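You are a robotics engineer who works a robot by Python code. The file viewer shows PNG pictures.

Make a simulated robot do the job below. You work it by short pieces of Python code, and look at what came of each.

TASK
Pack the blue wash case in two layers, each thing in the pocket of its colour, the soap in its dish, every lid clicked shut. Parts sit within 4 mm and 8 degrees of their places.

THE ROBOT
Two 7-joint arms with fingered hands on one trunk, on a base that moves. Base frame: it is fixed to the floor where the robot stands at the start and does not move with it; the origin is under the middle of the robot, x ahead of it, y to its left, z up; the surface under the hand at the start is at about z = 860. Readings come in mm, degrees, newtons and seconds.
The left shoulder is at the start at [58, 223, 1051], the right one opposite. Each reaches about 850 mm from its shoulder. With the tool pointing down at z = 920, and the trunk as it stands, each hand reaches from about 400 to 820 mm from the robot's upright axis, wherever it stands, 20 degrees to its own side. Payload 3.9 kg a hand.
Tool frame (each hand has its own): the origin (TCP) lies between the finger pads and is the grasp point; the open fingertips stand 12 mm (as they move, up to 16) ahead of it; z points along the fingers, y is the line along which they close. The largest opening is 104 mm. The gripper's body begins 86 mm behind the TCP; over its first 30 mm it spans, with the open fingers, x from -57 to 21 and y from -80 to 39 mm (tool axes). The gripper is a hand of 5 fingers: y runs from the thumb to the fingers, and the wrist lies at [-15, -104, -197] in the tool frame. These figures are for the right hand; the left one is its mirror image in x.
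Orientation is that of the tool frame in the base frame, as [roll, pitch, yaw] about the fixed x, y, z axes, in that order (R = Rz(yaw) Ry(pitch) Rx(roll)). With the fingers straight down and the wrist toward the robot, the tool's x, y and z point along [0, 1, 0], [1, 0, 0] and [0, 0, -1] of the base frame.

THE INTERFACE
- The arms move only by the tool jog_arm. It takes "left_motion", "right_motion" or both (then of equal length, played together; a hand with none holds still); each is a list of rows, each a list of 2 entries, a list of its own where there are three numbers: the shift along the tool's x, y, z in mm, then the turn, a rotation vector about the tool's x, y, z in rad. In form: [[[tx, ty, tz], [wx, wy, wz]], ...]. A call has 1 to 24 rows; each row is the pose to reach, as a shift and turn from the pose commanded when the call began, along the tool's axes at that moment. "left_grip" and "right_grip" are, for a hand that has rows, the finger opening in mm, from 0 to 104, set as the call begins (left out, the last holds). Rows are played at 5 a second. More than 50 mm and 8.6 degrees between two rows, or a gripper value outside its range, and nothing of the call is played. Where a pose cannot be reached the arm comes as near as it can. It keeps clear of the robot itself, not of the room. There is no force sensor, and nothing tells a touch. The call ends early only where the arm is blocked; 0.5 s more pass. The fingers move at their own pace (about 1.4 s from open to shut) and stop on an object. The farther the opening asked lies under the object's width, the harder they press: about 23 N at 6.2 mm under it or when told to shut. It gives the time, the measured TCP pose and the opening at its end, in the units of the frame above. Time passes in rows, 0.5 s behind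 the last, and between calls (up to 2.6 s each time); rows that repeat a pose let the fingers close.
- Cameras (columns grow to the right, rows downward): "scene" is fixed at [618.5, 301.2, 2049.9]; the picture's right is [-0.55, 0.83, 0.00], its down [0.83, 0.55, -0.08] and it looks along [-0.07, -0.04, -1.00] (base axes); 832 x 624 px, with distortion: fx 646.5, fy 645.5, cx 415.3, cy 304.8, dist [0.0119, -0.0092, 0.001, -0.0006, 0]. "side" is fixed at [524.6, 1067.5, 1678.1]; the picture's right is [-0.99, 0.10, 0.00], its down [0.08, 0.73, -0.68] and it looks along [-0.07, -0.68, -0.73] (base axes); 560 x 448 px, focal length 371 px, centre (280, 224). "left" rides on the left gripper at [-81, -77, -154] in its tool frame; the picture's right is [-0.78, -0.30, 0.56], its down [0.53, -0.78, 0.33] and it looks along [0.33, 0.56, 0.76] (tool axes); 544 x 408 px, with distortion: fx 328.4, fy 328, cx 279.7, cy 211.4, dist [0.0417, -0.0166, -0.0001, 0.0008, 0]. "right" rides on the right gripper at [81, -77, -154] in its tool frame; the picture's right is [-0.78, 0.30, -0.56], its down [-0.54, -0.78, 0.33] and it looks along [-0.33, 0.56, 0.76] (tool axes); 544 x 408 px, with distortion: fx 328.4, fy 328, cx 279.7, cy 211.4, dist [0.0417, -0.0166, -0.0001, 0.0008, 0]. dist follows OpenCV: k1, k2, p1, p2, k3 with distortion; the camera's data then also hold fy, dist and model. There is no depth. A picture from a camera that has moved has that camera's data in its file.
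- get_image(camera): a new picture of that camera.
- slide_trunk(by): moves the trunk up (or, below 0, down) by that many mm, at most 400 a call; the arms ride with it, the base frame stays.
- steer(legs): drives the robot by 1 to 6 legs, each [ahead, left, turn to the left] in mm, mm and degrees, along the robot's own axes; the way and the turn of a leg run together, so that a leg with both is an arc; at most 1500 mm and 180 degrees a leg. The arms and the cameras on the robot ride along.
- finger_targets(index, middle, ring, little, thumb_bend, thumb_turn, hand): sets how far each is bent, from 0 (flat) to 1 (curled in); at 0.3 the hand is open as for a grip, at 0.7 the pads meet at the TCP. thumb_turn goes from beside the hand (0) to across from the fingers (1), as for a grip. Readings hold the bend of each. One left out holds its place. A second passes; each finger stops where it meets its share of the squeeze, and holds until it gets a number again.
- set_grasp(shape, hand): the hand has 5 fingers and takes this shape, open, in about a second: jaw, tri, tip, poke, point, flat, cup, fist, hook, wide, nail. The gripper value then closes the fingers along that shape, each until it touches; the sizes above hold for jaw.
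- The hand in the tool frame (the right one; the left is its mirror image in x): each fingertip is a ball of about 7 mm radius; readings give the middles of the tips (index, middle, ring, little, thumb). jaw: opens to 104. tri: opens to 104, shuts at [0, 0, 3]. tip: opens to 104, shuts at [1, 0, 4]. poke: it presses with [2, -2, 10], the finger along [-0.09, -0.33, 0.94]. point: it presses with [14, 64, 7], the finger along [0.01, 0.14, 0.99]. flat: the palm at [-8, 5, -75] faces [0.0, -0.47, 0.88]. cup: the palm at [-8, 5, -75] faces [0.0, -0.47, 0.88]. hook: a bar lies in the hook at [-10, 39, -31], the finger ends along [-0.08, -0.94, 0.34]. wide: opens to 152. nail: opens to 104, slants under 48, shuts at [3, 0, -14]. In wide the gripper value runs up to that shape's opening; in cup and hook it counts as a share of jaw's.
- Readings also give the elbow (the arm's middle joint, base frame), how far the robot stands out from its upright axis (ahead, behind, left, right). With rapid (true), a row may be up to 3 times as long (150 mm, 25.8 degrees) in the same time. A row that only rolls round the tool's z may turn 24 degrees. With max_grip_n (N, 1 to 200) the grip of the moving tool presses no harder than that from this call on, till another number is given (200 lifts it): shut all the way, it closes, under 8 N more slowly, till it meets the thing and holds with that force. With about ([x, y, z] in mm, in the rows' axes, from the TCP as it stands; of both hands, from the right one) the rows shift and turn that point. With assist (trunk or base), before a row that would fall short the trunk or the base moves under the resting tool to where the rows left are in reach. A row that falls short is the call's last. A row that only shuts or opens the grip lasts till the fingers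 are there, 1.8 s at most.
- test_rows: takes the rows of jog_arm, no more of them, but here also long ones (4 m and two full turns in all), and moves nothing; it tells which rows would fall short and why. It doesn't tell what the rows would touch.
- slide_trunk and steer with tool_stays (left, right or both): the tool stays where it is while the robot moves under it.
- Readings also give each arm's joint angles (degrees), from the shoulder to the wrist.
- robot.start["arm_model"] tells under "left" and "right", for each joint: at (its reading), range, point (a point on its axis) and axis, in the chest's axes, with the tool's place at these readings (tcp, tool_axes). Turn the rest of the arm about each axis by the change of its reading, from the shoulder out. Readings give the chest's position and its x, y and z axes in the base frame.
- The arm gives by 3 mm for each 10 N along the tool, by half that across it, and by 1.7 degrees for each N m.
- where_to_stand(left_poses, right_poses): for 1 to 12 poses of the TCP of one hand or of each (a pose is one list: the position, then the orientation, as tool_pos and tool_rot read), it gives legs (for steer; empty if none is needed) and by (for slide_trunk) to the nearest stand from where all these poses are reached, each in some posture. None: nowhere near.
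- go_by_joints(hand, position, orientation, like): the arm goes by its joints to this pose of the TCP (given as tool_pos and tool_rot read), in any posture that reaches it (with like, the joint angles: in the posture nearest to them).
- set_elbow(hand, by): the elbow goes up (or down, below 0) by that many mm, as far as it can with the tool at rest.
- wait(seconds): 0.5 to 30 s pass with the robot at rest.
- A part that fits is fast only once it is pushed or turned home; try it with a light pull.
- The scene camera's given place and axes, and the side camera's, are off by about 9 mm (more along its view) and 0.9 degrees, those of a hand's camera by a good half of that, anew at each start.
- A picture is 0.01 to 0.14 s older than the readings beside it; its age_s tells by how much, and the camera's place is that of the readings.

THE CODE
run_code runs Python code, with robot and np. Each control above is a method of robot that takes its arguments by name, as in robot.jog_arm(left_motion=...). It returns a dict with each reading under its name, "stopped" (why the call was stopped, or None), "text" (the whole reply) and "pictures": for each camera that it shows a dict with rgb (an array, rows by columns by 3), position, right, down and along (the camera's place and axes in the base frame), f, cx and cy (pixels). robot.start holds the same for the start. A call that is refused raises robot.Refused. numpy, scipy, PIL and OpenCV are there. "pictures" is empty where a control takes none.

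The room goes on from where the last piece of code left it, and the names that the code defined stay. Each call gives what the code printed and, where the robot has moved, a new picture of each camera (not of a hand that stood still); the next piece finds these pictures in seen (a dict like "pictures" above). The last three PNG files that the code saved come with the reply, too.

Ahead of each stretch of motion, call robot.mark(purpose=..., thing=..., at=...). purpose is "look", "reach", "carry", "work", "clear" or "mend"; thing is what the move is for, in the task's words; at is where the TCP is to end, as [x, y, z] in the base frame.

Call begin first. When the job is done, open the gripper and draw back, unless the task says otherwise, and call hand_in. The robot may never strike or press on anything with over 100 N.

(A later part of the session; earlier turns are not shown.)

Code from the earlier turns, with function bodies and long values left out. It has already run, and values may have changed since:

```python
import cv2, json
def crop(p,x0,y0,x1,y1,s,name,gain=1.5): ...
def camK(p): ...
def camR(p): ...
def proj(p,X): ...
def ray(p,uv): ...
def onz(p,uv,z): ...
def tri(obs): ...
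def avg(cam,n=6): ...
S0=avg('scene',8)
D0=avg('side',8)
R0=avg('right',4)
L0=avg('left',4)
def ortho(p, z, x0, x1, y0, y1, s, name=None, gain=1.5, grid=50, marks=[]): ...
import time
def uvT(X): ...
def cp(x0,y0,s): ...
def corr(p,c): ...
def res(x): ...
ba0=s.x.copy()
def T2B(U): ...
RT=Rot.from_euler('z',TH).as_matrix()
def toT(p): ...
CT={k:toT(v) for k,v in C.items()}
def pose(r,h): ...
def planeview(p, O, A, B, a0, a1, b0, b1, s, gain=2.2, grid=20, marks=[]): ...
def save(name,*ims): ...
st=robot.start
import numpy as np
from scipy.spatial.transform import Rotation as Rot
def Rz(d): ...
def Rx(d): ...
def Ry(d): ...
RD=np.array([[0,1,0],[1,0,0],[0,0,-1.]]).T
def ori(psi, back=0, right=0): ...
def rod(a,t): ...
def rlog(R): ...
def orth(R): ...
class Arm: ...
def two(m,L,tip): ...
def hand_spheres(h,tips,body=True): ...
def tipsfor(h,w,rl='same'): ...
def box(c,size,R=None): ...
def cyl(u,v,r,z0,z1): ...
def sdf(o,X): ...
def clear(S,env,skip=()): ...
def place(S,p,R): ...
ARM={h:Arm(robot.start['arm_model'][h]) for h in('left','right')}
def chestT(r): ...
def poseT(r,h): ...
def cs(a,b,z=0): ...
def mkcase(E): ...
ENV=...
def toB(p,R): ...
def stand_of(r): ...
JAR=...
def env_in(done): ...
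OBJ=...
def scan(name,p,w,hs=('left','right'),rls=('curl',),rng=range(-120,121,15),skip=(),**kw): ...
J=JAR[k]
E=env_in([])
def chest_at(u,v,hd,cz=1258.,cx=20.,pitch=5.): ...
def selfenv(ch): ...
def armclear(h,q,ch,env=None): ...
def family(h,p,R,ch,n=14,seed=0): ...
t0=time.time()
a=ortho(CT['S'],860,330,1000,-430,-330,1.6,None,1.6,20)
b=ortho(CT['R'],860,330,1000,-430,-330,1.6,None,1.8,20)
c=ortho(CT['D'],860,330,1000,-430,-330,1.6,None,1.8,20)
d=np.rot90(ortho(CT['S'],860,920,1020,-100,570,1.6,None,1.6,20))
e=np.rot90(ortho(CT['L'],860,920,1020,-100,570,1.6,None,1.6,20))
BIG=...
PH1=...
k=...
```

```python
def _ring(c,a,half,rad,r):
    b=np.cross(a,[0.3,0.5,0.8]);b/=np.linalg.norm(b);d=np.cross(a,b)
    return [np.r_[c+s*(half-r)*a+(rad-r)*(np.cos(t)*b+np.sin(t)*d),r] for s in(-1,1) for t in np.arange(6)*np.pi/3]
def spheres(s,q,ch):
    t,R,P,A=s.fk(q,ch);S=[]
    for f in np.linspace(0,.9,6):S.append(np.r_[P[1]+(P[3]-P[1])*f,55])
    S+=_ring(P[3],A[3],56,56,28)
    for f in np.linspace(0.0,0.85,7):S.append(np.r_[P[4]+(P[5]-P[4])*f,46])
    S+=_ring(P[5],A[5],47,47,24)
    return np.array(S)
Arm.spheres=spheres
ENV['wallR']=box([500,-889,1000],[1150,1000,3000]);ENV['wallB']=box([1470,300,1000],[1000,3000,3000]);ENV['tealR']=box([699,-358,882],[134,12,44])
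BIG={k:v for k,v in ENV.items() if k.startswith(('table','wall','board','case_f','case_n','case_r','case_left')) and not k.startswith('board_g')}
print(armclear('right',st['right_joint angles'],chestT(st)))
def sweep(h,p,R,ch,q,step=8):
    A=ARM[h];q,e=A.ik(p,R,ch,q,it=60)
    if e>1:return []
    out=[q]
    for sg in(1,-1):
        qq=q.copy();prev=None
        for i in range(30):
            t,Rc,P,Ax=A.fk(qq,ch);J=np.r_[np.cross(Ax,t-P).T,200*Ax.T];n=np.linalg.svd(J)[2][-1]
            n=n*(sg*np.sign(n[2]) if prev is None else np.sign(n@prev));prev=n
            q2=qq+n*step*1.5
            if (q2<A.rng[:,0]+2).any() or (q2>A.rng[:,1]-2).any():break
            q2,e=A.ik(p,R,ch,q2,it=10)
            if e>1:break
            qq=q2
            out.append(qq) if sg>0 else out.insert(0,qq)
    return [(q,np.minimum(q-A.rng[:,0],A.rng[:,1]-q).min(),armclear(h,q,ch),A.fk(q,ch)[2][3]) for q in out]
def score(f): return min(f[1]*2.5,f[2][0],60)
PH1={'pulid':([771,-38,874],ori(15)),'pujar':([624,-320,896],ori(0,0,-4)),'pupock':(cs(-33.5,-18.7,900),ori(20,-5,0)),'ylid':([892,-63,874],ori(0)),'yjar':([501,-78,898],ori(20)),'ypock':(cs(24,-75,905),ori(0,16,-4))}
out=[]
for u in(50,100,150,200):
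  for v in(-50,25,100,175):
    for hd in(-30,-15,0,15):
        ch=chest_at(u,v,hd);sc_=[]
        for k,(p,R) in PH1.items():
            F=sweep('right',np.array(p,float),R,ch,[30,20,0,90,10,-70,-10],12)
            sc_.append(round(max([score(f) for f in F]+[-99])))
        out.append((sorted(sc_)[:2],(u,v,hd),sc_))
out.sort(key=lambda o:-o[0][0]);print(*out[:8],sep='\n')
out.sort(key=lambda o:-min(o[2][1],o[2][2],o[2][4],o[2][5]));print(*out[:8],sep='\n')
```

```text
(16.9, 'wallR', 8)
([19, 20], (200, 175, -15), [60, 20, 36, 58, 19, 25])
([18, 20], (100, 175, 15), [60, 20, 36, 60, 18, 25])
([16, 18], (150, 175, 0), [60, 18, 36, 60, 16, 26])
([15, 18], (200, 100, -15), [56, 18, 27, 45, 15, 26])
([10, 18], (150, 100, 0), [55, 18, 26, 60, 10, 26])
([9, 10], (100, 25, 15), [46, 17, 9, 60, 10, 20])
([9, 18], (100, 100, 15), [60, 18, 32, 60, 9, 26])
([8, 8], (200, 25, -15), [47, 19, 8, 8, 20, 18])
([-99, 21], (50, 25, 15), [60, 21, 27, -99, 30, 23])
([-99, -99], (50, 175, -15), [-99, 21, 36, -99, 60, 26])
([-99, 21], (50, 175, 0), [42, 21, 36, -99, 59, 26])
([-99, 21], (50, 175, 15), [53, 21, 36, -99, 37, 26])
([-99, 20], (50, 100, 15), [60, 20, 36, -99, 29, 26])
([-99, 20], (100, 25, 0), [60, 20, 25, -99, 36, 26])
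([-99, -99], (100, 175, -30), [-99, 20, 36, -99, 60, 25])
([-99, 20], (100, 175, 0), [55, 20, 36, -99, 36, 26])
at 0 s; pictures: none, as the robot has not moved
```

```python
LOG=[]; PICS=[]
LAST=dict(st)
def rec(r,tag=''):
    global LAST
    LAST={k:v for k,v in r.items() if k!='pictures'}; LOG.append((tag,LAST))
    if r.get('stopped'): print('STOPPED:',r['stopped'])
    return r
def standT(r=None):
    r=r or LAST; x,y,h=r['robot x, y, heading']; p=RT.T@np.array([x,y,0]); return np.array([p[0],p[1],h-16])
def angles(R):
    M=R@RD.T; e=Rot.from_matrix(M).as_euler('ZXY',degrees=True); return np.array([e[0],-e[2],e[1]])
def show(h,r=None):
    r=r or LAST; p,R=poseT(r,h)
    print(h,'p',p.round(1),'ang',angles(R).round(1),'w',r[h+'_gripper_width'],'q',np.round(r[h+'_joint angles']).astype(int),'elb',(RT.T@np.array(r[h+'_elbow'])).round(),'clr',armclear(h,r[h+'_joint angles'],chestT(r)))
def showb():
    c=chestT(LAST); print('stand',standT().round(1),'chest',c[0].round(1),Rot.from_matrix(c[1]).as_euler('ZYX',degrees=True).round(1),LAST['trunk travel left (down, up)'],LAST['stands out'],'t',LAST['clock'])
def snap(cam,tag,n=3):
    p=avg(cam,n); p=toT(p); p['cam']=cam; p['tag']=tag; p['read']=LAST; PICS.append(p); return p
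for cam,p in(('scene',S0),('side',D0),('right',R0),('left',L0)):
    q=toT(p);q['cam']=cam;q['tag']='start';q['read']=LAST;PICS.append(q)
robot.mark(purpose='reach',thing='purple lid',at=list(T2B([771,-38,874])[0]))
r=rec(robot.steer(legs=[[0,80,8]]),'leg1'); print(r['text']); showb()
snap('right','leg1');snap('left','leg1')
r=rec(robot.slide_trunk(by=200),'up'); showb(); show('right'); show('left')
snap('right','up');snap('left','up');_=snap('scene','up');_=snap('side','up')
```

```text
clock: 1.8
left_tool_pos: [330.0, 610.9, 1178.6]
left_tool_rot: [-180.0, 0.0, 97.9]
left_gripper_width: 103.7
left_shape: jaw
left_bend: [0.3, 0.3, 0.3, 0.3, 0.3, 0.97]
left_fingertips: [[-5.3, 57.8, 3.1], [11.1, 59.0, 4.5], [27.6, 60.1, -0.2], [42.7, 56.8, -19.3], [0.0, -58.3, 1.6]]
left_joint angles: [16.4, 114.4, 29.4, 86.0, 111.1, -88.5, 8.0]
left_elbow: [-20.0, 599.2, 1196.8]
right_tool_pos: [410.0, 213.6, 1104.3]
right_tool_rot: [-179.9, 0.1, 98.1]
right_gripper_width: 103.6
right_shape: jaw
right_bend: [0.3, 0.3, 0.3, 0.3, 0.3, 0.97]
right_fingertips: [[5.5, 58.1, 2.7], [-10.8, 59.6, 4.2], [-28.0, 58.7, -0.3], [-43.0, 56.9, -18.9], [0.3, -59.0, 1.8]]
right_joint angles: [134.7, 6.2, -80.6, 93.1, -91.3, 99.3, -93.4]
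right_elbow: [347.0, -111.0, 1243.3]
trunk travel left (down, up): [-175.0, 216.0]
robot x, y, heading: [-4.2, 80.5, 7.7]
stands out: [506.0, 424.0, 588.0, 293.0]
chest position: [13.3, 83.6, 1057.6]
chest axes: [[0.9765, 0.1357, -0.1674], [-0.138, 0.9904, -0.0019], [0.1655, 0.025, 0.9859]]
stand [18.2 78.5 -8.3] chest [  35.8   76.7 1057.6] [-8.1  9.6 -0.1] [-175.0, 216.0] [506.0, 424.0, 588.0, 293.0] t 1.8
stand [18.2 78.4 -8.3] chest [ -10.7   86.  1259.5] [-8.1  0.1 -0.1] [-375.0, 16.0] [506.0, 315.0, 578.0, 291.0] t 4.8
right p [ 452.7   93.  1304.9] ang [-8.1 -0.2 -0.3] w 103.6 q [ 122    6  -83   86  -95   96 -100] elb [ 268. -194. 1438.] clr (72.3, 'chest', 0)
left p [ 485.4  498.7 1377.2] ang [-8.1  0.1 -0.1] w 103.7 q [ -2 119  29  81 114 -80   6] elb [ 121.  571. 1429.] clr (172.1, 'chest', 0)
at 5 s; pictures: scene, right, left, side
```

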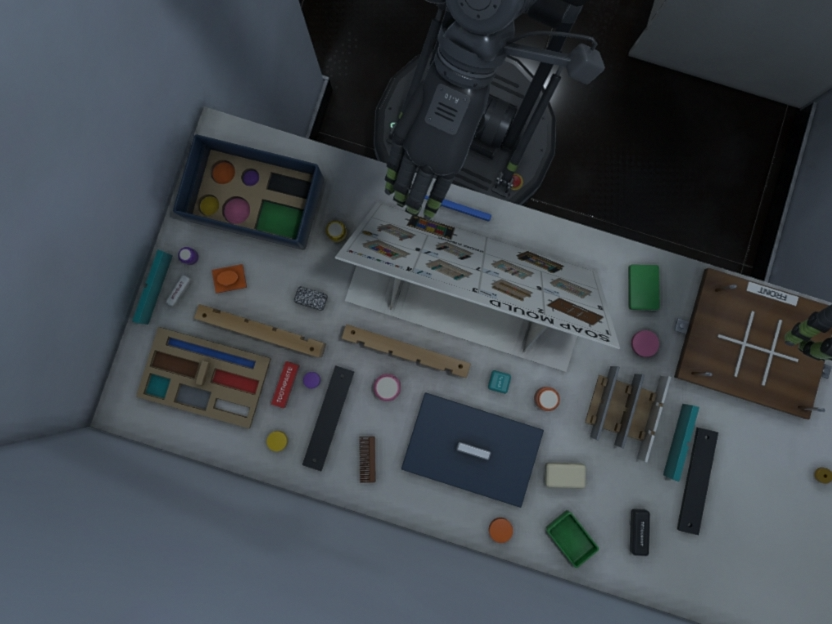

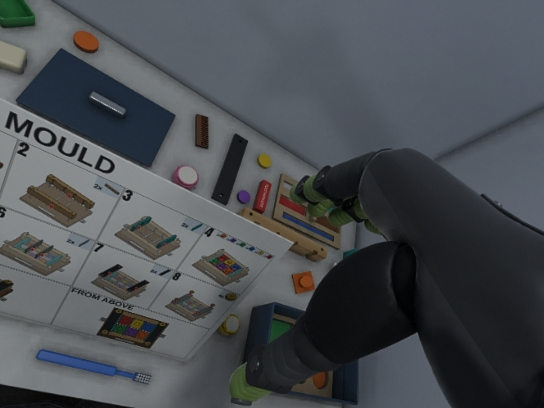

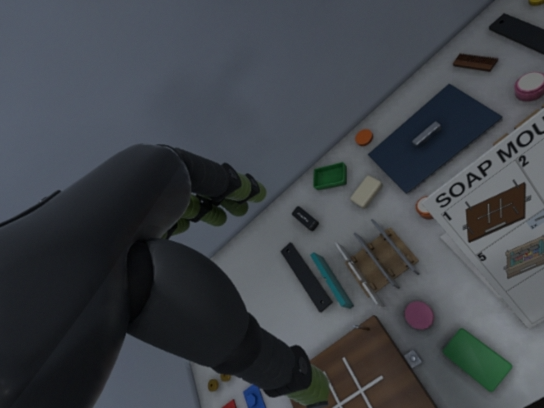

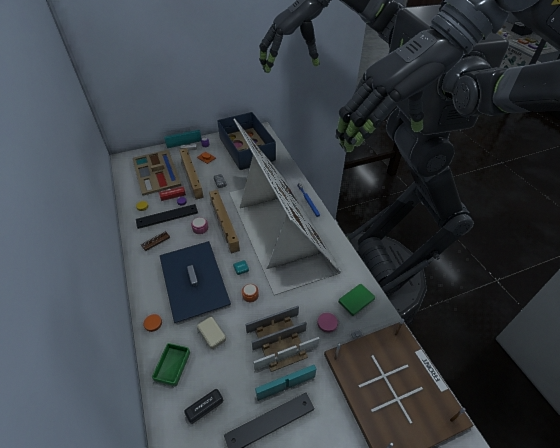

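```python
src2=r'''
import scipy.sparse as sp, scipy.sparse.linalg as spl
from scipy.ndimage import map_coordinates, gaussian_filter1d
PV={};PR={};CUR={};BLK={}
def par(k,v,s):
    PV[k]=float(v);PR[k]=(float(v),float(s));return k
def val(x,P=None):
    P=P or PV
    if isinstance(x,str):return P[x]
    if isinstance(x,tuple):return sum(val(y,P) for y in x)
    return x
def keys_of(x):
    if isinstance(x,str):return [x]
    if isinstance(x,(tuple,list)):return [k for y in x for k in keys_of(y)]
    return []
def camkeys(i):
    p=PICS[i];ks=[f"{p['cam']}.{j}" for j in range(6)]
    if p['cam'] in('left','right'):
        for j in range(6):
            k=f'pic{i}.{j}'
            if k not in PV:par(k,0,0.3 if j<3 else 0.08)
            ks.append(k)
    return ks
def cam(i,P=None):
    P=P or PV;i=i%len(PICS);ks=camkeys(i);c=np.array([P.get(k,0.) for k in ks]).reshape(-1,6).sum(0);return corr(PICS[i],c)
def frame(C,i,P):
    F=C.get('fr')
    if F is None:return np.zeros(3),np.eye(3)
    if F[0]=='pl':return np.array([val(F[1],P),val(F[2],P),0.]),Rz(val(F[3],P))
    if F[0]=='6d':return np.array([val(k,P) for k in F[1:4]]),Rz(val(F[4],P))@Rx(val(F[5],P))@Ry(val(F[6],P))
    if F[0]=='tool':
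        p,R=poseT(PICS[i]['read'],F[1]);return p+R@np.array([val(k,P) for k in F[3:6]]),R@F[2]@Rz(val(F[6],P))@Rx(val(F[7],P))@Ry(val(F[8],P))
def outline(C,s,P):
    u,v=val(C['u'],P),val(C['v'],P)
    if 'r' in C:
        m=np.c_[np.cos(s),np.sin(s)];return np.array([u,v])+m*val(C['r'],P),m
    L,W=val(C['L'],P)/2,val(C['W'],P)/2;e=np.floor(s).astype(int);f=2*(s-e)-1
    m=np.array([[1,0],[0,1],[-1,0],[0,-1.]])[e];t=np.c_[-m[:,1],m[:,0]];hs=np.array([L,W]);cr=C.get('cr',1.5)
    xy=m*hs+t*(hs-cr)*f[:,None];R=Rz(val(C.get('yaw',0),P))[:2,:2]
    return np.array([u,v])+xy@R.T,m@R.T
def points(C,s,top,cp,i,P):
    xy,m=outline(C,s,P);o,R=frame(C,i,P);rho=np.where(top,val(C.get('rho',0),P),val(C.get('rhob',C.get('rho',0)),P))
    z=np.where(top,val(C['z1'],P)-rho,val(C.get('z0',0),P)+rho)
    X=np.c_[xy-m*rho[:,None],z]@R.T+o;T=np.c_[-m[:,1],m[:,0],0*z]@R.T
    N=np.cross(T,X-cp);N/=np.linalg.norm(N,axis=1,keepdims=True)
    ref=np.c_[m,np.where(top,1.,-1.)]@R.T;N*=np.sign((N*ref).sum(1))[:,None]
    return X+N*rho[:,None],T,np.c_[m,0*z]@R.T
def ckeys(C):
    ks=[]
    for k in('u','v','r','L','W','yaw','z0','z1','rho','rhob'):ks+=keys_of(C.get(k))
    F=C.get('fr')
    if F is not None:ks+=keys_of(list(F[3:] if F[0]=='tool' else F[1:]))
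    return list(dict.fromkeys(ks))
def hit(o,c,X,shrink=0.0):
    d=X-c;Ln=np.linalg.norm(d,axis=1);d=d/Ln[:,None]
    if o[0]=='box':
        oc=(c-o[1])@o[3];dd=d@o[3];hs=np.maximum(o[2]-shrink,.1);dd=np.where(np.abs(dd)<1e-9,1e-9,dd)
        a=(-hs-oc)/dd;b=(hs-oc)/dd;t0=np.minimum(a,b).max(1);t1=np.maximum(a,b).min(1)
    else:
        oc=c-o[1];A=d[:,0]**2+d[:,1]**2+1e-12;B=oc[0]*d[:,0]+oc[1]*d[:,1];D=B*B-A*(oc[0]**2+oc[1]**2-(o[2]-shrink)**2);sq=np.sqrt(np.maximum(D,0))
        a=(-o[3]-oc[2])/d[:,2];b=(o[3]-oc[2])/d[:,2]
        t0=np.maximum((-B-sq)/A,np.minimum(a,b));t1=np.where(D>0,np.minimum((-B+sq)/A,np.maximum(a,b)),-1)
    return (t1>t0)&(t0>0)&(t0<Ln-4)
def robot_spheres(r):
    S=[]
    for h in('left','right'):
        p,R=poseT(r,h);S+=[place(hand_spheres(h,r[h+'_fingertips']),p,R),ARM[h].spheres(r[h+'_joint angles'],chestT(r))]
    return np.vstack(S)
def visible(i,c,X,skip,pad=3):
    p=PICS[i]
    if 'sph' not in p:p['sph']=robot_spheres(p['read'])
    if 'env' not in p:p['env']={**ENV,**OBJ}
    S=p['sph'];S=S[np.linalg.norm(S[:,:3]-c,axis=1)>S[:,3]+22]
    d=X-c;Ln=np.linalg.norm(d,axis=1);d=d/Ln[:,None];w=S[:,:3]-c;t=d@w.T
    ok=~((((w*w).sum(1)-t*t)<(S[:,3]+pad)**2)&(t>0)&(t<Ln[:,None]+6)).any(1)
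    for k,o in p['env'].items():
        if k in skip or k.startswith(('table','wall','case_insert','board_base')):continue
        ok&=~hit(o,c,X,-1.5 if not k.startswith('case') else -0.3)
    return ok
def measure(i,name,win=2.5,minstr=3.0):
    i=i%len(PICS);C=CUR[name];c=cam(i);cp=c['position'];H,W=c['rgb'].shape[:2];BLK.pop((i,name),None)
    o,R=frame(C,i,PV);ctr=o+R@np.array([val(C['u']),val(C['v']),val(C['z1'])]);dist=(ctr-cp)@c['along']
    if dist<60:return 0
    mmpx=dist/c['f']
    if 'r' in C:
        n=int(np.clip(2*np.pi*val(C['r'])/mmpx/2.5,16,90));s=np.arange(n)*2*np.pi/n
    else:
        s=np.concatenate([e+(np.arange(n)+.5)/n for e,l in enumerate([val(C['W']),val(C['L'])]*2) for n in[int(np.clip(l/mmpx/3,3,30))] if e in C.get('edges',(0,1,2,3))])
    X,T,M=points(C,s,np.ones(len(s),bool),cp,i,PV);fac=(M*(cp-X)).sum(1)/np.linalg.norm(cp-X,axis=1);mode=C.get('mode','sil');ok=np.ones(len(s),bool)
    if mode=='sil':top=fac<0
    elif mode=='hole':top=fac>0
    elif mode=='top':top=ok.copy()
    elif mode=='topfar':top=ok.copy();ok=fac<0
    elif mode=='topnear':top=ok.copy();ok=fac>0
    elif mode=='botnear':top=~ok;ok=fac>0.03
    X,T,M=points(C,s,top,cp,i,PV)
    if mode=='sil' and 'r' in C: ok&=np.abs(fac)>0.04
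    if mode=='hole':
        z1=val(C['z1']);Xl=(X-o)@R;cl=(cp-o)@R;Y=Xl+(cl-Xl)*((z1-Xl[:,2])/(cl[2]-Xl[:,2]))[:,None];d=Y[:,:2]-[val(C['u']),val(C['v'])]
        if 'r' in C:ins=np.linalg.norm(d,axis=1)<val(C['r'])-.3
        else:ins=(np.abs(d@Rz(val(C.get('yaw',0)))[:2,:2])<np.array([val(C['L']),val(C['W'])])/2+.01).all(1)
        ok&=top|ins
    ok&=((X-cp)@c['along']>40)
    uv=proj(c,X);t=proj(c,X+T*.5)-uv;t/=np.linalg.norm(t,axis=1,keepdims=True)+1e-9;n=np.c_[t[:,1],-t[:,0]]
    n*=np.sign(((proj(c,X+M*.5)-uv)*n).sum(1))[:,None]
    ok&=(uv[:,0]>5)&(uv[:,0]<W-6)&(uv[:,1]>5)&(uv[:,1]<H-6)
    if ok.sum()<4:return 0
    ok&=visible(i,cp,X,C.get('own',()),C.get('pad',3))
    if ok.sum()<4:return 0
    s,top,uv,t,n=s[ok],top[ok],uv[ok],t[ok],n[ok];k=np.arange(-win-2,win+2.01,.25)
    Q=uv[:,None,None]+k[None,:,None,None]*n[:,None,None]+np.array([-.8,0,.8])[None,None,:,None]*t[:,None,None]
    if 'lab' not in PICS[i]:
        im=PICS[i]['rgb'].astype(np.float32);PICS[i]['lab']=im
    prof=np.stack([map_coordinates(PICS[i]['lab'][...,j],[Q[...,1],Q[...,0]],order=1,mode='nearest').mean(2) for j in range(3)],-1)
    g=gaussian_filter1d(prof,2.6,axis=1,order=1)*4;lum=g.mean(-1,keepdims=True);lw=C.get('lw',0.5)
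    G=np.sqrt(((g-lum)**2).sum(-1)+3*(lw*lum[...,0])**2)
    if 'pol' in C:G=np.maximum(-(g@np.array(C['pol'],float))/np.linalg.norm(C['pol']),0)
    Gw=G*np.exp(-.5*(k/(win*1.2))**2);Gw[:,np.abs(k)>win+.3]=0
    loc=np.zeros_like(G,bool);loc[:,1:-1]=(G[:,1:-1]>=G[:,:-2])&(G[:,1:-1]>G[:,2:]);j=(Gw*loc).argmax(1);a=np.arange(len(s));good=(Gw*loc)[a,j]>0;j=np.clip(j,1,len(k)-2)
    y0,y1,y2=G[a,j-1],G[a,j],G[a,j+1];off=k[j]+.25*np.clip(.5*(y0-y2)/(y0-2*y1+y2-1e-9),-1,1);good&=(y1>minstr)
    if good.sum()<4:return 0
    good&=y1>0.3*np.median(y1[good]);N=good.sum()
    BLK[(i,name)]=dict(s=s[good],top=top[good],uv=(uv+off[:,None]*n)[good],n=n[good],sig=C.get('sig',0.25)*np.sqrt(max(1,N/10)));return N
def bres(key,P,c=None):
    i,name=key;B=BLK[key];c=c or cam(i,P)
    X,_,_=points(CUR[name],B['s'],B['top'],c['position'],i,P);return ((proj(c,X)-B['uv'])*B['n']).sum(1)
def solve(blocks=None,free=None,it=2,rob=0.5):
    blocks=[b for b in(blocks if blocks is not None else list(BLK)) if b in BLK]
    dep={b:[k for k in camkeys(b[0])+ckeys(CUR[b[1]]) if free is None or free(k)] for b in blocks}
    ks=list(dict.fromkeys(k for b in blocks for k in dep[b]));ix={k:j for j,k in enumerate(ks)}
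    for _ in range(it):
        Hm=np.diag([1/PR[k][1]**2 for k in ks]);g=np.array([(PV[k]-PR[k][0])/PR[k][1]**2 for k in ks]);cc={}
        for b in blocks:
            i=b[0]
            if i not in cc:
                cc[i]=[cam(i)]
                for k in camkeys(i)[:6]:
                    PV[k]+=.01;cc[i].append(cam(i));PV[k]-=.01
            if not dep[b]:continue
            r=bres(b,PV,cc[i][0]);J=[];ck=camkeys(i);cj={}
            for k in dep[b]:
                if k in ck:
                    j=ck.index(k)%6
                    if j not in cj:cj[j]=(bres(b,PV,cc[i][1+j])-r)/.01
                    J.append(cj[j])
                else:
                    PV[k]+=.01;J.append((bres(b,PV,cc[i][0])-r)/.01);PV[k]-=.01
            J=np.array(J).T;w=1/BLK[b]['sig']**2/(1+(r/rob)**2);id_=[ix[k] for k in dep[b]]
            Hm[np.ix_(id_,id_)]+=J.T@(J*w[:,None]);g[id_]+=J.T@(w*r)
        d=np.linalg.solve(Hm,-g)
        for k,x in zip(ks,d):PV[k]+=x
    SD.update(dict(zip(ks,np.sqrt(np.diag(np.linalg.inv(Hm))))))
SD={}
def active(i,name):
    t=CUR[name].get('t',(0,1e9));return t[0]<=i<t[1] and PICS[i]['cam'] in CUR[name].get('cams',('scene','side','left','right'))
def fit(pics=None,names=None,wins=(3,2,1.5),free=None,allblocks=True):
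    pics=[i%len(PICS) for i in(pics if pics is not None else range(len(PICS)))];names=names or list(CUR)
    for w in wins:
        for i in pics:
            for n in names:
                if active(i,n):measure(i,n,w)
        solve(None if allblocks else[(i,n) for i in pics for n in names],free,rob=max(.45,w/3))
def rep(*pre):
    for p in pre:print(' '.join(f'{k}={PV[k]:.2f}({SD.get(k,PR[k][1]):.2f})' if j==0 else f"{k.split('.')[-1]}={PV[k]:.2f}({SD.get(k,PR[k][1]):.2f})" for j,k in enumerate([k for k in PV if k.startswith(p+'.')])))
def over(i,box_=None,s=3,gain=1.7,names=None,ctr=None,half=60,meas=True):
    i=i%len(PICS);c=cam(i);H,W=c['rgb'].shape[:2]
    if ctr is not None:
        q=proj(c,ctr)[0];box_=(int(np.clip(q[0]-half,0,W-2*half)),int(np.clip(q[1]-half,0,H-2*half)));box_=box_+(box_[0]+2*half,box_[1]+2*half)
    x0,y0,x1,y1=box_ or(0,0,W,H);im=255*np.clip(c['rgb'][y0:y1,x0:x1]/255*gain,0,1)**.8
    im=np.clip(cv2.resize(im.astype(np.float32),None,fx=s,fy=s,interpolation=cv2.INTER_CUBIC),0,255).astype(np.uint8).copy()
    f=lambda q:(int(round(((q[0]-x0+.5)*s-.5)*16)),int(round(((q[1]-y0+.5)*s-.5)*16)))
    for (j,n),B in BLK.items():
        if j!=i or(names is not None and n not in names):continue
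        r=bres((j,n),PV,c)
        for q,nn,e in zip(B['uv'],B['n'],r):
            cv2.circle(im,f(q+nn*e),14,(0,255,255) if abs(e)<.7 else(255,0,0),-1,cv2.LINE_AA,4)
    return im
'''
open('vis.py','w').write(src2); exec(src2)
for j,k in enumerate(('scene','side','right','left')):
    for m in range(6):
        par(f'{k}.{m}',0,([5,5,8,.55,.55,.55] if j<2 else [3,3,4,.3,.3,.3])[m]); PV[f'{k}.{m}']=ba0[6*j+m]
par('T.z',860,2)
def addcyl(n,u,v,r,h,rho=1.0,**kw):
    CUR[n]=dict(u=par(n+'.u',u,5),v=par(n+'.v',v,5),r=par(n+'.r',r,2),z0='T.z',z1=('T.z',par(n+'.h',h,3)),rho=rho,own=(n,),**kw)
def addbox(n,u,v,yaw,L,W,h,rho=0.5,cr=2,**kw):
    CUR[n]=dict(u=par(n+'.u',u,5),v=par(n+'.v',v,5),yaw=par(n+'.yaw',yaw,4),L=par(n+'.L',L,3),W=par(n+'.W',W,3),z0='T.z',z1=('T.z',par(n+'.h',h,3)),rho=rho,cr=cr,own=(n,),**kw)
addcyl('ylid',892,-63,18,9);addcyl('pulid',771,-38,15.5,11);addcyl('olid',923,363,21,8);addcyl('pilid',528,520,24,9)
for n,(u,v,r,h,rd) in dict(yjar=(501,-78,18,30,13.5),pujar=(624,-320,15.5,28,10.5),pijar=(742,95,24,25,20),ojar=(677,374.5,21,25,17)).items():
    addcyl(n,u,v,r,h,mode='botnear')
    CUR[n+'_d']=dict(u=n+'.u',v=n+'.v',r=par(n+'.rd',rd,2),z1=('T.z',n+'.h'),mode='top',own=(n,),pol=(0,1,1) if n!='pujar' else (1,1,0))
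addbox('clid',802.5,275,0,140.5,222,8,mode='topfar',lw=1);addbox('blk1',826,12,0,185,36,10,lw=1);addbox('blk2',735,675,4,185,36,10,lw=1);addbox('paste',793,-80,0,81,25,22,rho=2,cr=4)
addbox('glid',432,490,15,82,53,9,rho=1,cr=5);addbox('floss',674,284,0,35,35,15,rho=3,cr=6);addbox('trim',851,593,14,77,28,25,rho=3,cr=6,lw=1);addbox('soap',796,443,16,40,68,20,rho=3,cr=6);addbox('dish',897,483,-34,53,82,25,rho=1,cr=5)
addbox('tray',824,-223,2,128,210,8)
CUR['clid']['own']=('clid',);CUR['tray']['own']=('tray',)
t0=time.time();fit(wins=(4,3,2,1.5));print(time.time()-t0,len(BLK))
rep('scene','side','right','left','T',*[n for n in CUR if not n.endswith('_d')])
print([(i,PICS[i]['cam'],PICS[i]['tag'],round(float(np.median(np.abs(np.concatenate([bres(b,PV) for b in BLK if b[0]==i]+[[0]])))),2)) for i in range(len(PICS))])
save('a.png',over(6,(0,0,360,408),3.3));save('b.png',over(7,(250,0,544,408),3.3,2.2));save('c.png',over(8,(110,200,720,590),2.4))
```

```text
5.2410736083984375 127
scene.0=1.55(1.76) 1=0.48(1.90) 2=15.42(2.09) 3=0.16(0.08) 4=-0.38(0.08) 5=-0.15(0.11)
side.0=4.88(1.79) 1=-2.29(1.41) 2=-4.85(1.92) 3=-0.04(0.04) 4=0.33(0.09) 5=-0.07(0.09)
right.0=0.64(1.40) 1=-3.02(1.33) 2=-2.27(1.50) 3=-0.30(0.11) 4=-0.11(0.09) 5=0.04(0.11)
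left.0=3.19(1.35) 1=2.24(1.19) 2=2.65(1.42) 3=-0.49(0.09) 4=0.07(0.07) 5=-0.46(0.10)
T.z=861.06(1.55)
ylid.u=892.84(1.21) v=-62.85(1.22) r=17.04(0.12) h=10.46(0.49)
pulid.u=771.57(1.14) v=-36.93(1.12) r=14.70(0.11) h=12.17(0.43)
olid.u=922.70(1.14) v=362.16(1.16) r=20.89(0.10) h=9.63(0.34)
pilid.u=529.67(1.13) v=517.77(1.12) r=22.19(0.12) h=11.80(0.60)
yjar.u=502.51(1.16) v=-77.10(1.10) r=16.32(0.19) h=28.70(0.66) rd=13.32(0.08)
pujar.u=625.06(1.42) v=-318.22(1.36) r=14.92(0.20) h=26.97(0.48) rd=9.69(0.10)
pijar.u=743.32(1.04) v=95.98(1.03) r=23.92(0.14) h=26.87(0.28) rd=19.07(0.08)
ojar.u=678.08(1.03) v=373.72(1.02) r=21.07(0.09) h=26.04(0.29) rd=15.79(0.08)
clid.u=803.50(1.05) v=273.60(1.05) yaw=-0.11(0.13) L=142.09(0.36) W=222.30(0.41) h=9.91(0.28)
blk1.u=826.65(1.13) v=11.87(1.12) yaw=-0.62(0.14) L=184.37(0.51) W=35.55(0.21) h=10.01(0.35)
blk2.u=736.45(1.32) v=672.30(1.24) yaw=4.17(0.13) L=185.01(0.44) W=37.20(0.27) h=6.31(0.57)
paste.u=792.53(1.19) v=-78.96(1.15) yaw=-0.39(0.31) L=78.95(0.39) W=22.35(0.26) h=23.83(0.49)
glid.u=431.79(1.13) v=487.33(1.13) yaw=16.18(0.22) L=83.00(0.26) W=54.93(0.23) h=6.01(0.66)
floss.u=674.51(1.01) v=285.08(1.00) yaw=1.99(0.73) L=36.07(0.25) W=36.10(0.30) h=11.64(0.58)
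trim.u=852.26(1.28) v=595.37(1.22) yaw=13.86(0.27) L=76.56(0.33) W=28.54(0.26) h=19.64(0.58)
soap.u=796.69(1.11) v=443.00(1.10) yaw=14.66(0.34) L=37.43(0.25) W=65.10(0.25) h=21.52(0.32)
dish.u=900.27(1.20) v=483.92(1.19) yaw=-34.63(0.24) L=56.00(0.26) W=83.77(0.34) h=15.76(0.46)
tray.u=824.70(1.34) v=-224.28(1.31) yaw=1.60(0.15) L=129.19(0.35) W=208.74(0.57) h=8.30(0.67)
[(0, 'scene', 'start', 0.11), (1, 'side', 'start', 0.11), (2, 'right', 'start', 0.24), (3, 'left', 'start', 0.1), (4, 'right', 'leg1', 0.0), (5, 'left', 'leg1', 0.12), (6, 'right', 'up', 0.2), (7, 'left', 'up', 0.09), (8, 'scene', 'up', 0.11), (9, 'side', 'up', 0.11)]
at 5 s; pictures: a.png, b.png, c.png
```

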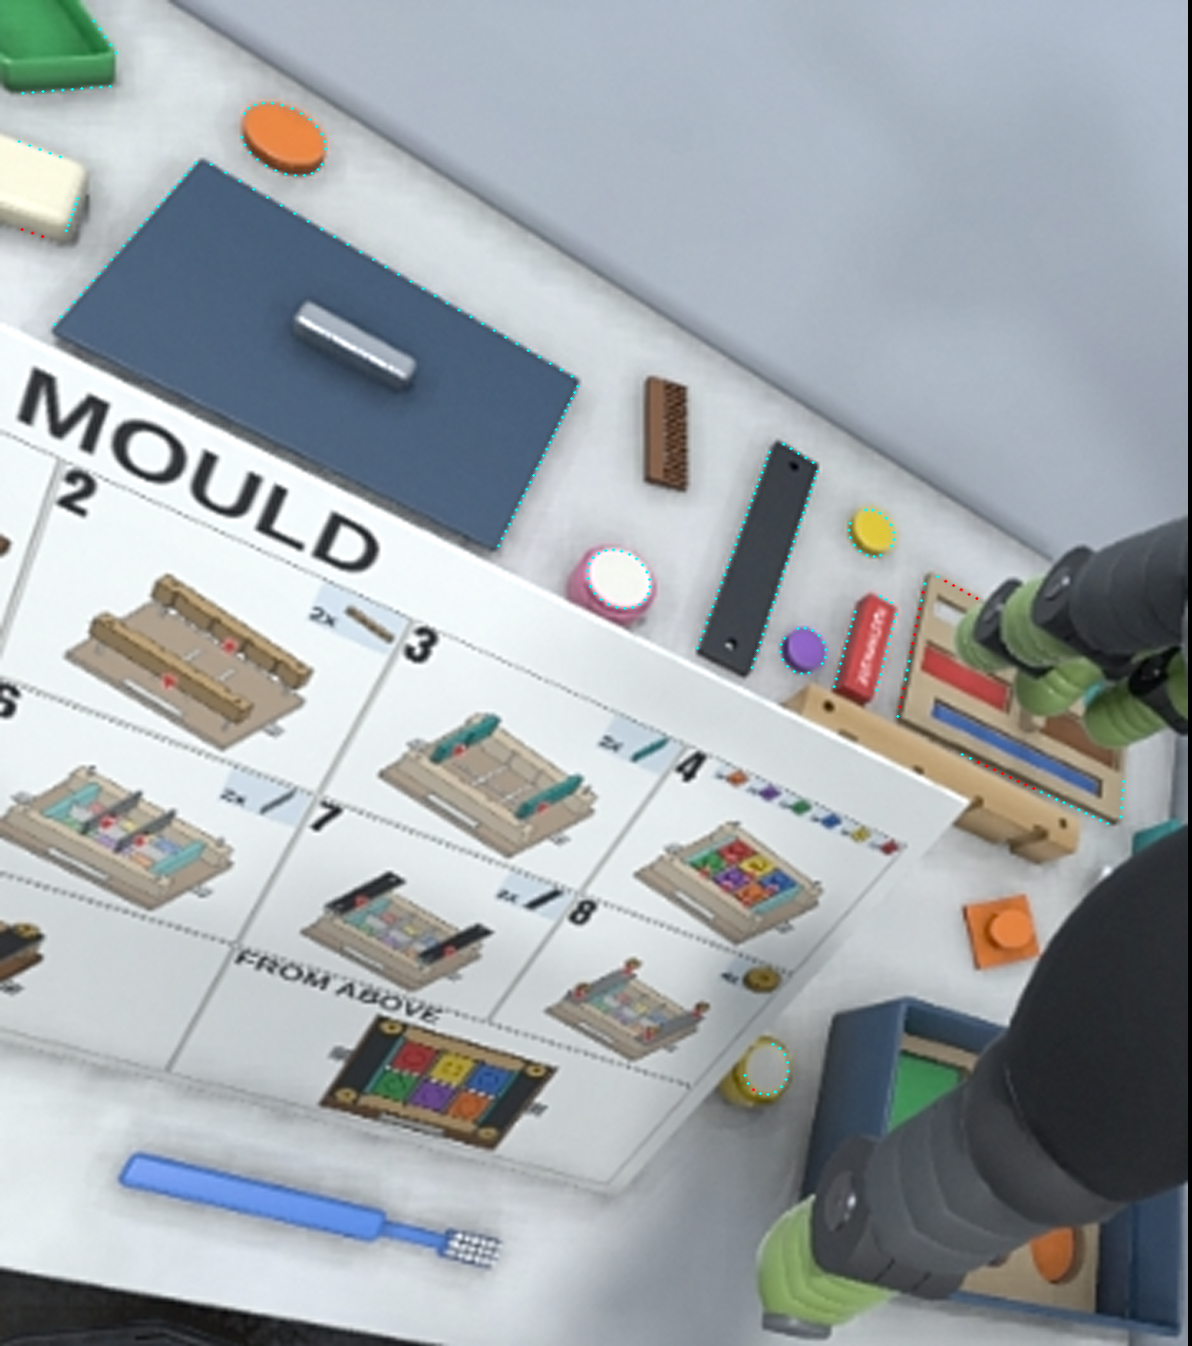

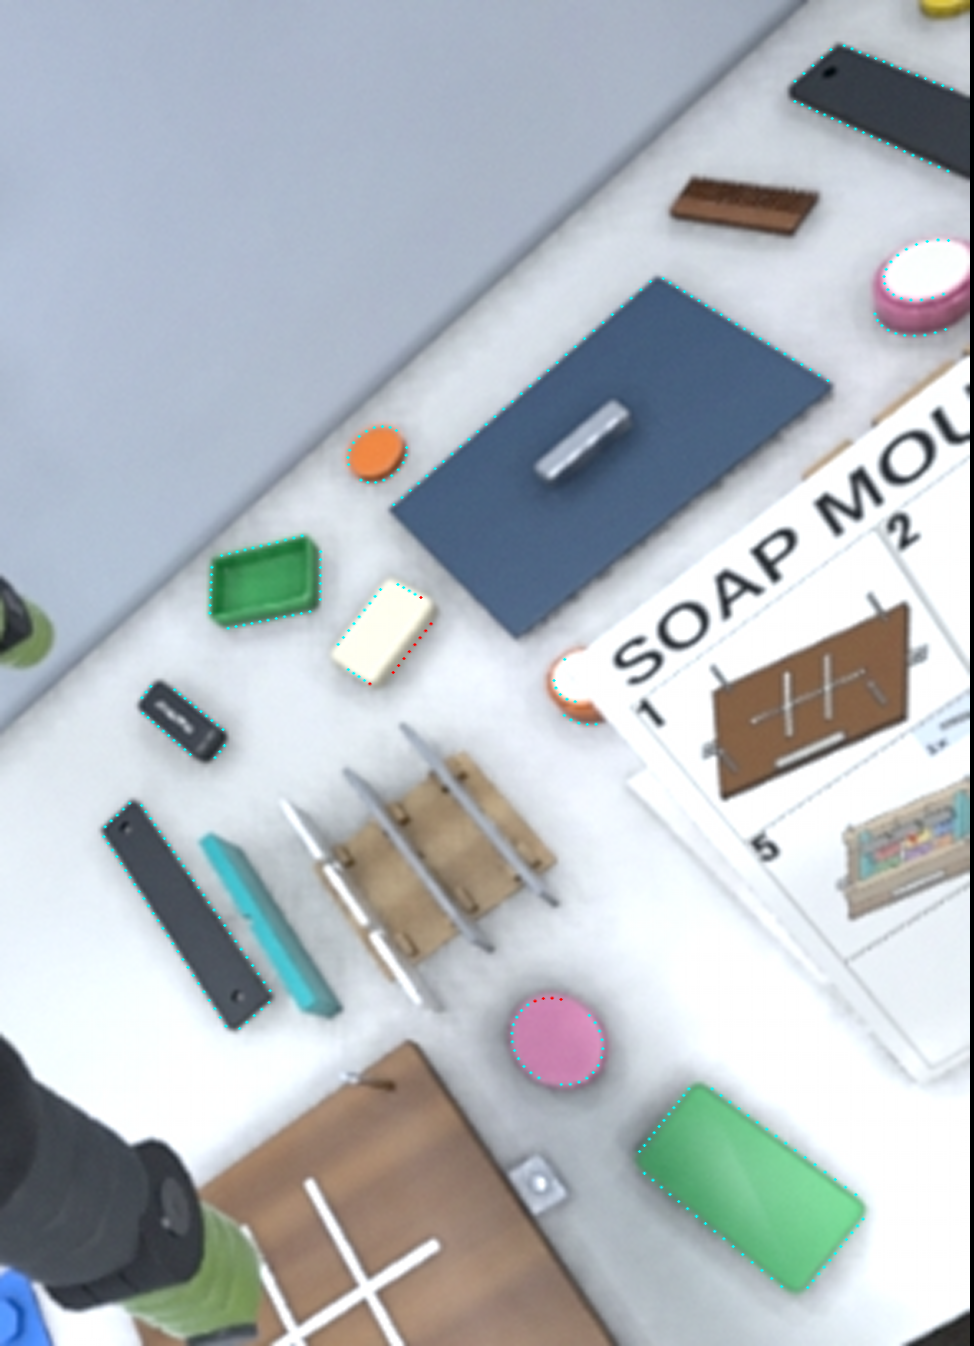

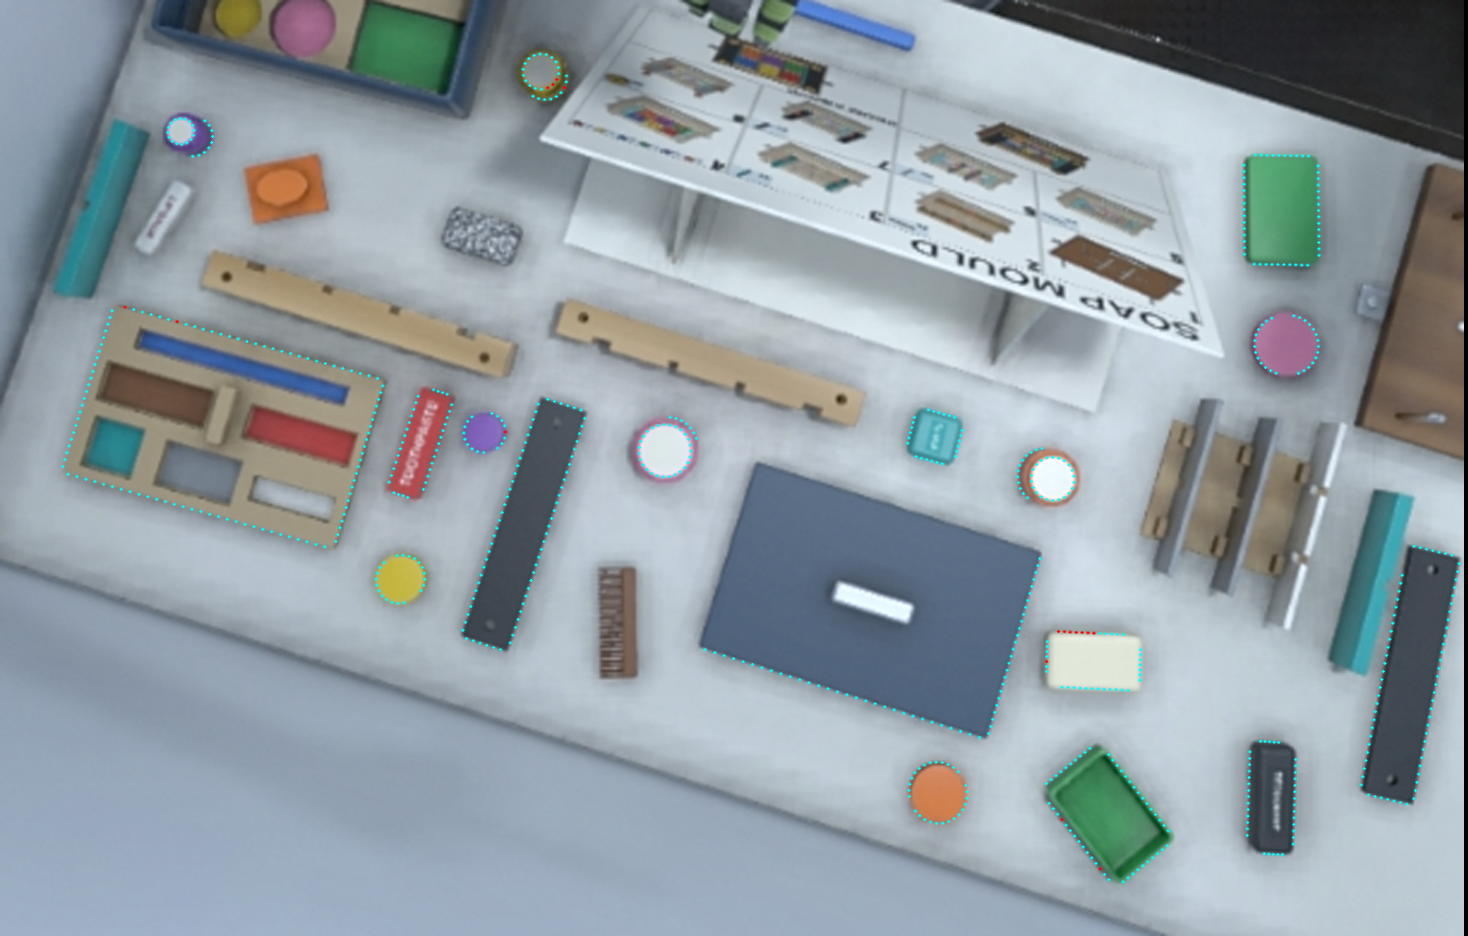

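```python
par('case.u',486.5,5);par('case.v',-237.6,5);par('case.yaw',3,2);CF=('pl','case.u','case.v','case.yaw')
CW=('case_far','case_near','case_left','case_right')
CUR['case']=dict(fr=CF,u=0,v=0,L=par('case.L',141,3),W=par('case.W',221,3),z0='T.z',z1=('T.z',par('case.h',81,3)),rho=0.8,cr=4,own=CW+('case_ledgeR','case_ledgeL'),lw=1)
par('case.zi',13,3);par('case.zf',4,2)
for k,(a,b,r) in dict(y=(33.5,-77.3,19),pi=(31.1,-27.1,25),pu=(-33.5,-18.7,16.5),o=(-30.1,-68.9,22.5)).items():
    CUR['P'+k]=dict(fr=CF,u=par(f'P{k}.a',a,3),v=par(f'P{k}.b',b,3),r=par(f'P{k}.r',r,2),z0=('T.z','case.zf'),z1=('T.z','case.zi'),mode='hole',lw=0.2)
for k,(a,b,L,W) in dict(g=(31,57,57,86),k=(-36,58,32,81)).items():
    CUR['P'+k]=dict(fr=CF,u=par(f'P{k}.a',a,3),v=par(f'P{k}.b',b,3),L=par(f'P{k}.L',L,2),W=par(f'P{k}.W',W,2),z0=('T.z','case.zf'),z1=('T.z','case.zi'),mode='hole',lw=0.2 if k=='g' else 1)
    CUR['P'+k+'_r']={**CUR['P'+k],'mode':'topfar','cams':('left','right'),'lw':1,'pol':(-1,-1,-1)}
CUR['soap']['sig']=1.0
fit(wins=(3,2,1.5));rep('scene','right','T','case','Py','Ppi','Ppu','Po','Pg','Pk')
save('a.png',over(8,(165,125,335,260),5,2.2),over(2,(210,200,400,370),4,2.2))
def chest_at(u,v,hd):
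    R=Rz(hd); return np.array([u,v,0])+R@np.array([-28,3.5,1259.5]),R
out=[]
for u in(130,170,210,250):
  for v in(60,120,180):
    for hd in(-20,-8,4,16):
        ch=chest_at(u,v,hd);sc_=[]
        for k,(p,R) in PH1.items():
            F=sweep('right',np.array(p,float),R,ch,[30,20,0,90,10,-70,-10],12)
            sc_.append(round(max([score(f) for f in F]+[-99])))
        out.append((sorted(sc_)[:2],(u,v,hd),sc_))
out.sort(key=lambda o:-o[0][0]);print(*out[:8],sep='\n')
```

```text
scene.0=1.66(1.60) 1=-2.24(1.74) 2=15.03(1.97) 3=0.32(0.07) 4=-0.38(0.07) 5=-0.18(0.10)
right.0=-0.34(1.31) 1=-1.52(1.17) 2=-3.48(1.43) 3=-0.26(0.09) 4=-0.16(0.08) 5=-0.11(0.10)
T.z=861.18(1.53)
case.u=487.31(1.27) v=-237.66(1.15) yaw=3.24(0.12) L=142.20(0.31) W=221.94(0.49) h=77.23(0.51) zi=13.08(0.34) zf=4.26(0.35)
Py.a=34.48(0.22) b=-76.72(0.28) r=18.11(0.12)
Ppi.a=31.08(0.18) b=-25.69(0.24) r=24.29(0.11)
Ppu.a=-33.88(0.18) b=-17.30(0.24) r=15.79(0.10)
Po.a=-30.90(0.19) b=-67.71(0.27) r=21.15(0.10)
Pg.a=27.57(0.14) b=55.75(0.97) L=58.62(0.23) W=86.27(1.90)
Pk.a=-36.52(0.14) b=55.80(0.98) L=33.64(0.17) W=81.47(1.90)
([20, 24], (130, 180, 16), [59, 20, 36, 50, 24, 25])
([20, 24], (170, 180, 4), [60, 20, 36, 46, 24, 25])
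([19, 20], (210, 120, -8), [60, 19, 36, 47, 20, 25])
([19, 25], (210, 180, -8), [59, 19, 36, 31, 26, 25])
([18, 19], (170, 60, 4), [54, 19, 21, 51, 18, 25])
([17, 20], (170, 120, 4), [60, 20, 36, 60, 17, 26])
([16, 18], (130, 120, 16), [60, 18, 36, 60, 16, 26])
([15, 20], (130, 60, 16), [51, 20, 22, 60, 15, 25])
at 5 s; pictures: a.png
```

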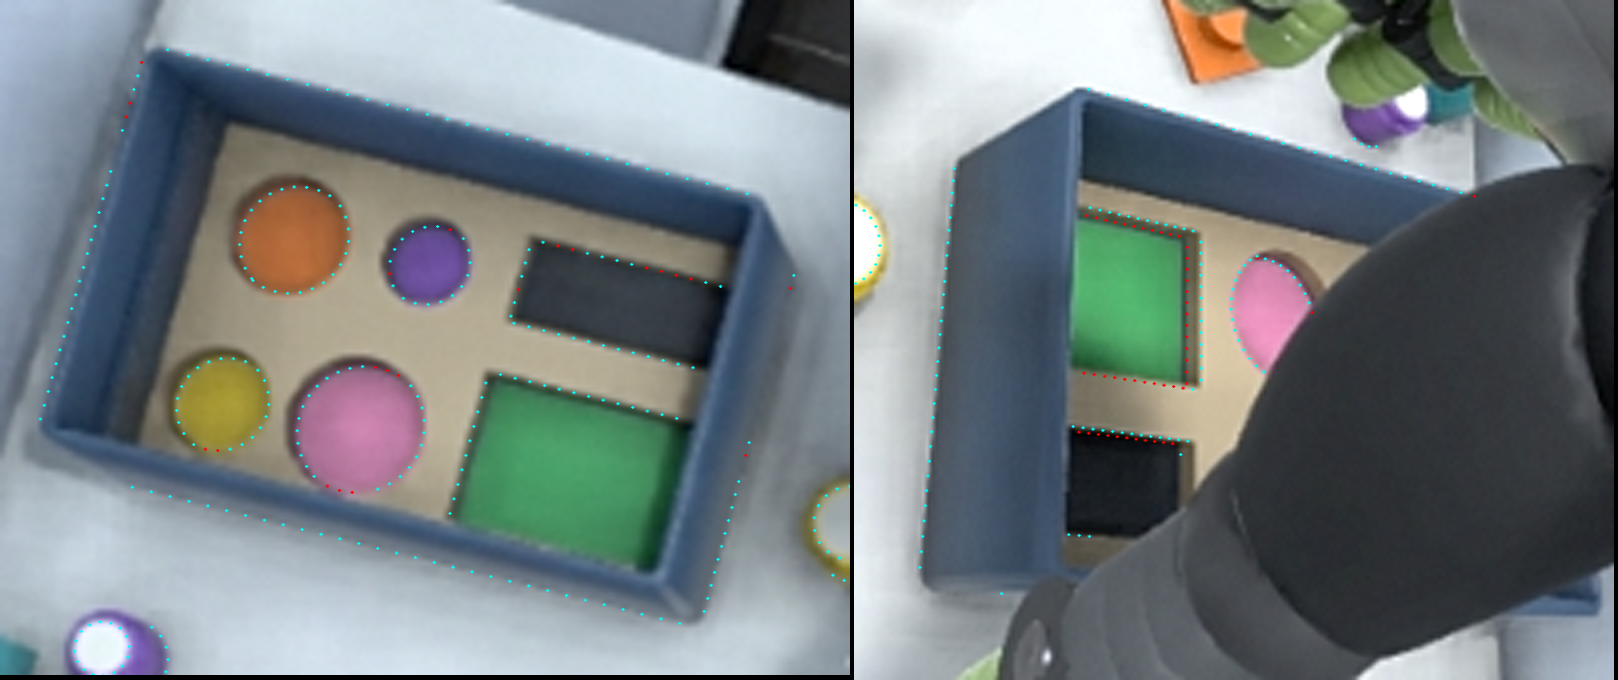

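```python
for k in('y','pi','pu','o','g','k'):
    C_=CUR['P'+k]
    for b in[b for b in BLK if b[1].startswith('P'+k)]:BLK.pop(b)
    CUR['P'+k+'_r']={**C_,'mode':'topfar','cams':('left','right'),'lw':1,'pol':(-1,-1,-1)}
    C_['mode']='topnear'
ch=chest_at(180,150,0)
for k,(p,R) in PH1.items():
    F=sweep('right',np.array(p,float),R,ch,[30,20,0,90,10,-70,-10],12);print(k)
    for f in F[::2]:print('   ',f[0].round().astype(int),round(f[1]),f[2][:2],f[3].round())
```

```text
pulid
    [  97   25 -143   77   58  -17   74] 4 (52.5, 'board') [ 493. -200. 1282.]
    [  86   34 -120   77   59  -29   55] 27 (58.6, 'board') [ 472. -239. 1231.]
    [ 71  38 -94  77  54 -40  41] 53 (62.2, 'board') [ 448. -256. 1170.]
    [ 55  36 -68  77  46 -51  29] 59 (61.9, 'board') [ 424. -247. 1108.]
    [ 42  28 -42  77  36 -61  15] 51 (41.3, 'case_near') [ 402. -211. 1050.]
    [ 34  14 -18  77  23 -69   0] 37 (8.3, 'case_near') [ 386. -146. 1006.]
    [ 32  -1   3  77   8 -74 -18] 22 (-3.7, 'board') [382. -64. 992.]
    [ 36 -17  25  77  -7 -74 -36] 6 (-41.5, 'board') [ 392.   15. 1014.]
pujar
    [ 101   78 -135   98   52  -27   47] 12 (-59.7, 'wallR') [ 276. -389. 1261.]
    [  79   80 -108   98   54  -31   40] 39 (-59.0, 'wallR') [ 263. -392. 1238.]
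    [ 55  81 -81  98  54 -34  35] 46 (-57.6, 'wallR') [ 253. -392. 1220.]
    [ 32  79 -54  98  54 -38  31] 46 (-57.0, 'wallR') [ 243. -390. 1198.]
    [ 12  73 -27  98  53 -45  23] 46 (-53.4, 'wallR') [ 230. -383. 1161.]
    [  2  59  -4  98  49 -57  10] 46 (-28.2, 'wallR') [ 218. -351. 1089.]
    [  5  39  13  98  39 -72  -6] 43 (18.9, 'wallR') [ 231. -283. 1011.]
    [ 12  21  28  98  26 -83 -25] 32 (14.4, 'wallR') [ 274. -196.  967.]
    [ 24   5  44  98  10 -90 -44] 25 (10.2, 'case_near') [ 336. -115.  968.]
    [ 38  -6  61  98  -6 -90 -64] 17 (13.1, 'wallR') [ 402.  -55. 1008.]
    [ 55 -12  81  98 -20 -86 -83] 11 (18.8, 'wallR') [ 460.  -25. 1077.]
    [  73  -11  101   98  -33  -78 -100] 12 (18.2, 'wallR') [ 501.  -26. 1162.]
    [  90   -5  121   98  -44  -65 -116] 18 (13.5, 'wallR') [ 519.  -62. 1252.]
    [ 105    8  139   98  -52  -50 -133] 8 (11.4, 'wallR') [ 506. -130. 1329.]
pupock
    [-56  64  35 124  67 -47  -4] 10 (-43.8, 'wallR') [  90. -371. 1171.]
    [-36  47  32 124  63 -67 -15] 20 (4.6, 'wallR') [  77. -318. 1074.]
    [-21  28  36 124  55 -88 -28] 20 (35.5, 'wallR') [ 106. -236.  988.]
    [  -6   11   45  124   42 -105  -43] 10 (32.0, 'wallR') [ 173. -150.  941.]
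ylid
    [  80    8 -136   23  121  -28   17] 11 (43.1, 'board') [ 510. -105. 1190.]
    [  76   11 -112   23   95  -33   20] 21 (46.3, 'board') [ 506. -115. 1176.]
    [ 72  12 -86  23  71 -38  19] 21 (45.4, 'board') [ 500. -118. 1159.]
    [ 67  10 -59  23  48 -42  14] 21 (39.6, 'board') [ 495. -112. 1141.]
    [ 63   6 -32  23  26 -46   8] 21 (26.7, 'board') [ 490.  -98. 1127.]
    [ 62   2  -5  23   5 -47   1] 21 (8.8, 'board') [ 489.  -79. 1121.]
    [ 62  -4  22  23 -17 -47  -7] 19 (-9.7, 'board') [ 490.  -59. 1124.]
    [ 65  -8  49  23 -39 -44 -14] 15 (-24.2, 'board') [ 493.  -42. 1135.]
    [ 70 -10  76  23 -61 -40 -19] 13 (-32.1, 'board') [ 499.  -34. 1152.]
    [ 75 -10 103  23 -85 -35 -22] 13 (-21.2, 'board') [ 505.  -33. 1170.]
    [  79   -8  127   23 -110  -30  -21] 15 (-4.6, 'board') [ 509.  -41. 1186.]
yjar
    [  93   69 -136  135   15  -46   81] 9 (-44.8, 'wallR') [ 322. -373. 1252.]
    [  72   74 -111  135   20  -49   70] 9 (-50.4, 'wallR') [ 294. -381. 1217.]
    [ 48  74 -85 135  23 -51  61] 9 (-49.7, 'wallR') [ 272. -382. 1189.]
    [ 25  72 -59 135  26 -54  53] 9 (-49.2, 'wallR') [ 250. -379. 1158.]
    [  4  65 -35 135  29 -59  41] 9 (-38.1, 'wallR') [ 219. -364. 1113.]
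    [ -9  50 -14 135  31 -69  23] 9 (6.1, 'wallR') [ 178. -317. 1042.]
    [-12  28  -1 135  29 -80   2] 9 (90.4, 'case_near') [ 148. -224.  971.]
    [-10   5  11 135  23 -91 -20] 9 (42.7, 'chest') [ 152. -104.  935.]
    [ -4 -16  23 135  13 -99 -42] 7 (-34.6, 'chest') [187.  12. 942.]
ypock
    [-64  66  33 119  18 -22  49] 2 (-49.2, 'wallR') [  89. -376. 1189.]
    [-51  56  29 119  36 -28  23] 15 (-24.3, 'wallR') [  67. -350. 1137.]
    [-38  42  31 119  47 -40  -1] 25 (24.7, 'wallR') [  57. -297. 1062.]
    [-24  24  38 119  49 -57 -21] 25 (20.9, 'wallR') [  85. -216.  984.]
    [ -8   8  48 119  44 -75 -39] 25 (18.0, 'wallR') [ 157. -130.  938.]
    [  9  -5  62 119  35 -90 -57] 18 (18.5, 'wallR') [252. -63. 937.]
    [  28  -11   79  119   22 -100  -76] 12 (7.8, 'chest') [348. -26. 975.]
    [  47  -12   95  119    7 -105  -96] 10 (25.2, 'board') [ 428.  -21. 1038.]
    [  66   -8  111  119   -8 -105 -117] 10 (16.5, 'board') [ 486.  -44. 1118.]
    [  83    1  125  119  -23  -99 -138] 16 (18.3, 'wallR') [ 514.  -95. 1207.]
    [  99   15  137  119  -36  -88 -157] 10 (19.9, 'wallR') [ 502. -172. 1292.]
at 5 s; pictures: none, as the robot has not moved
```

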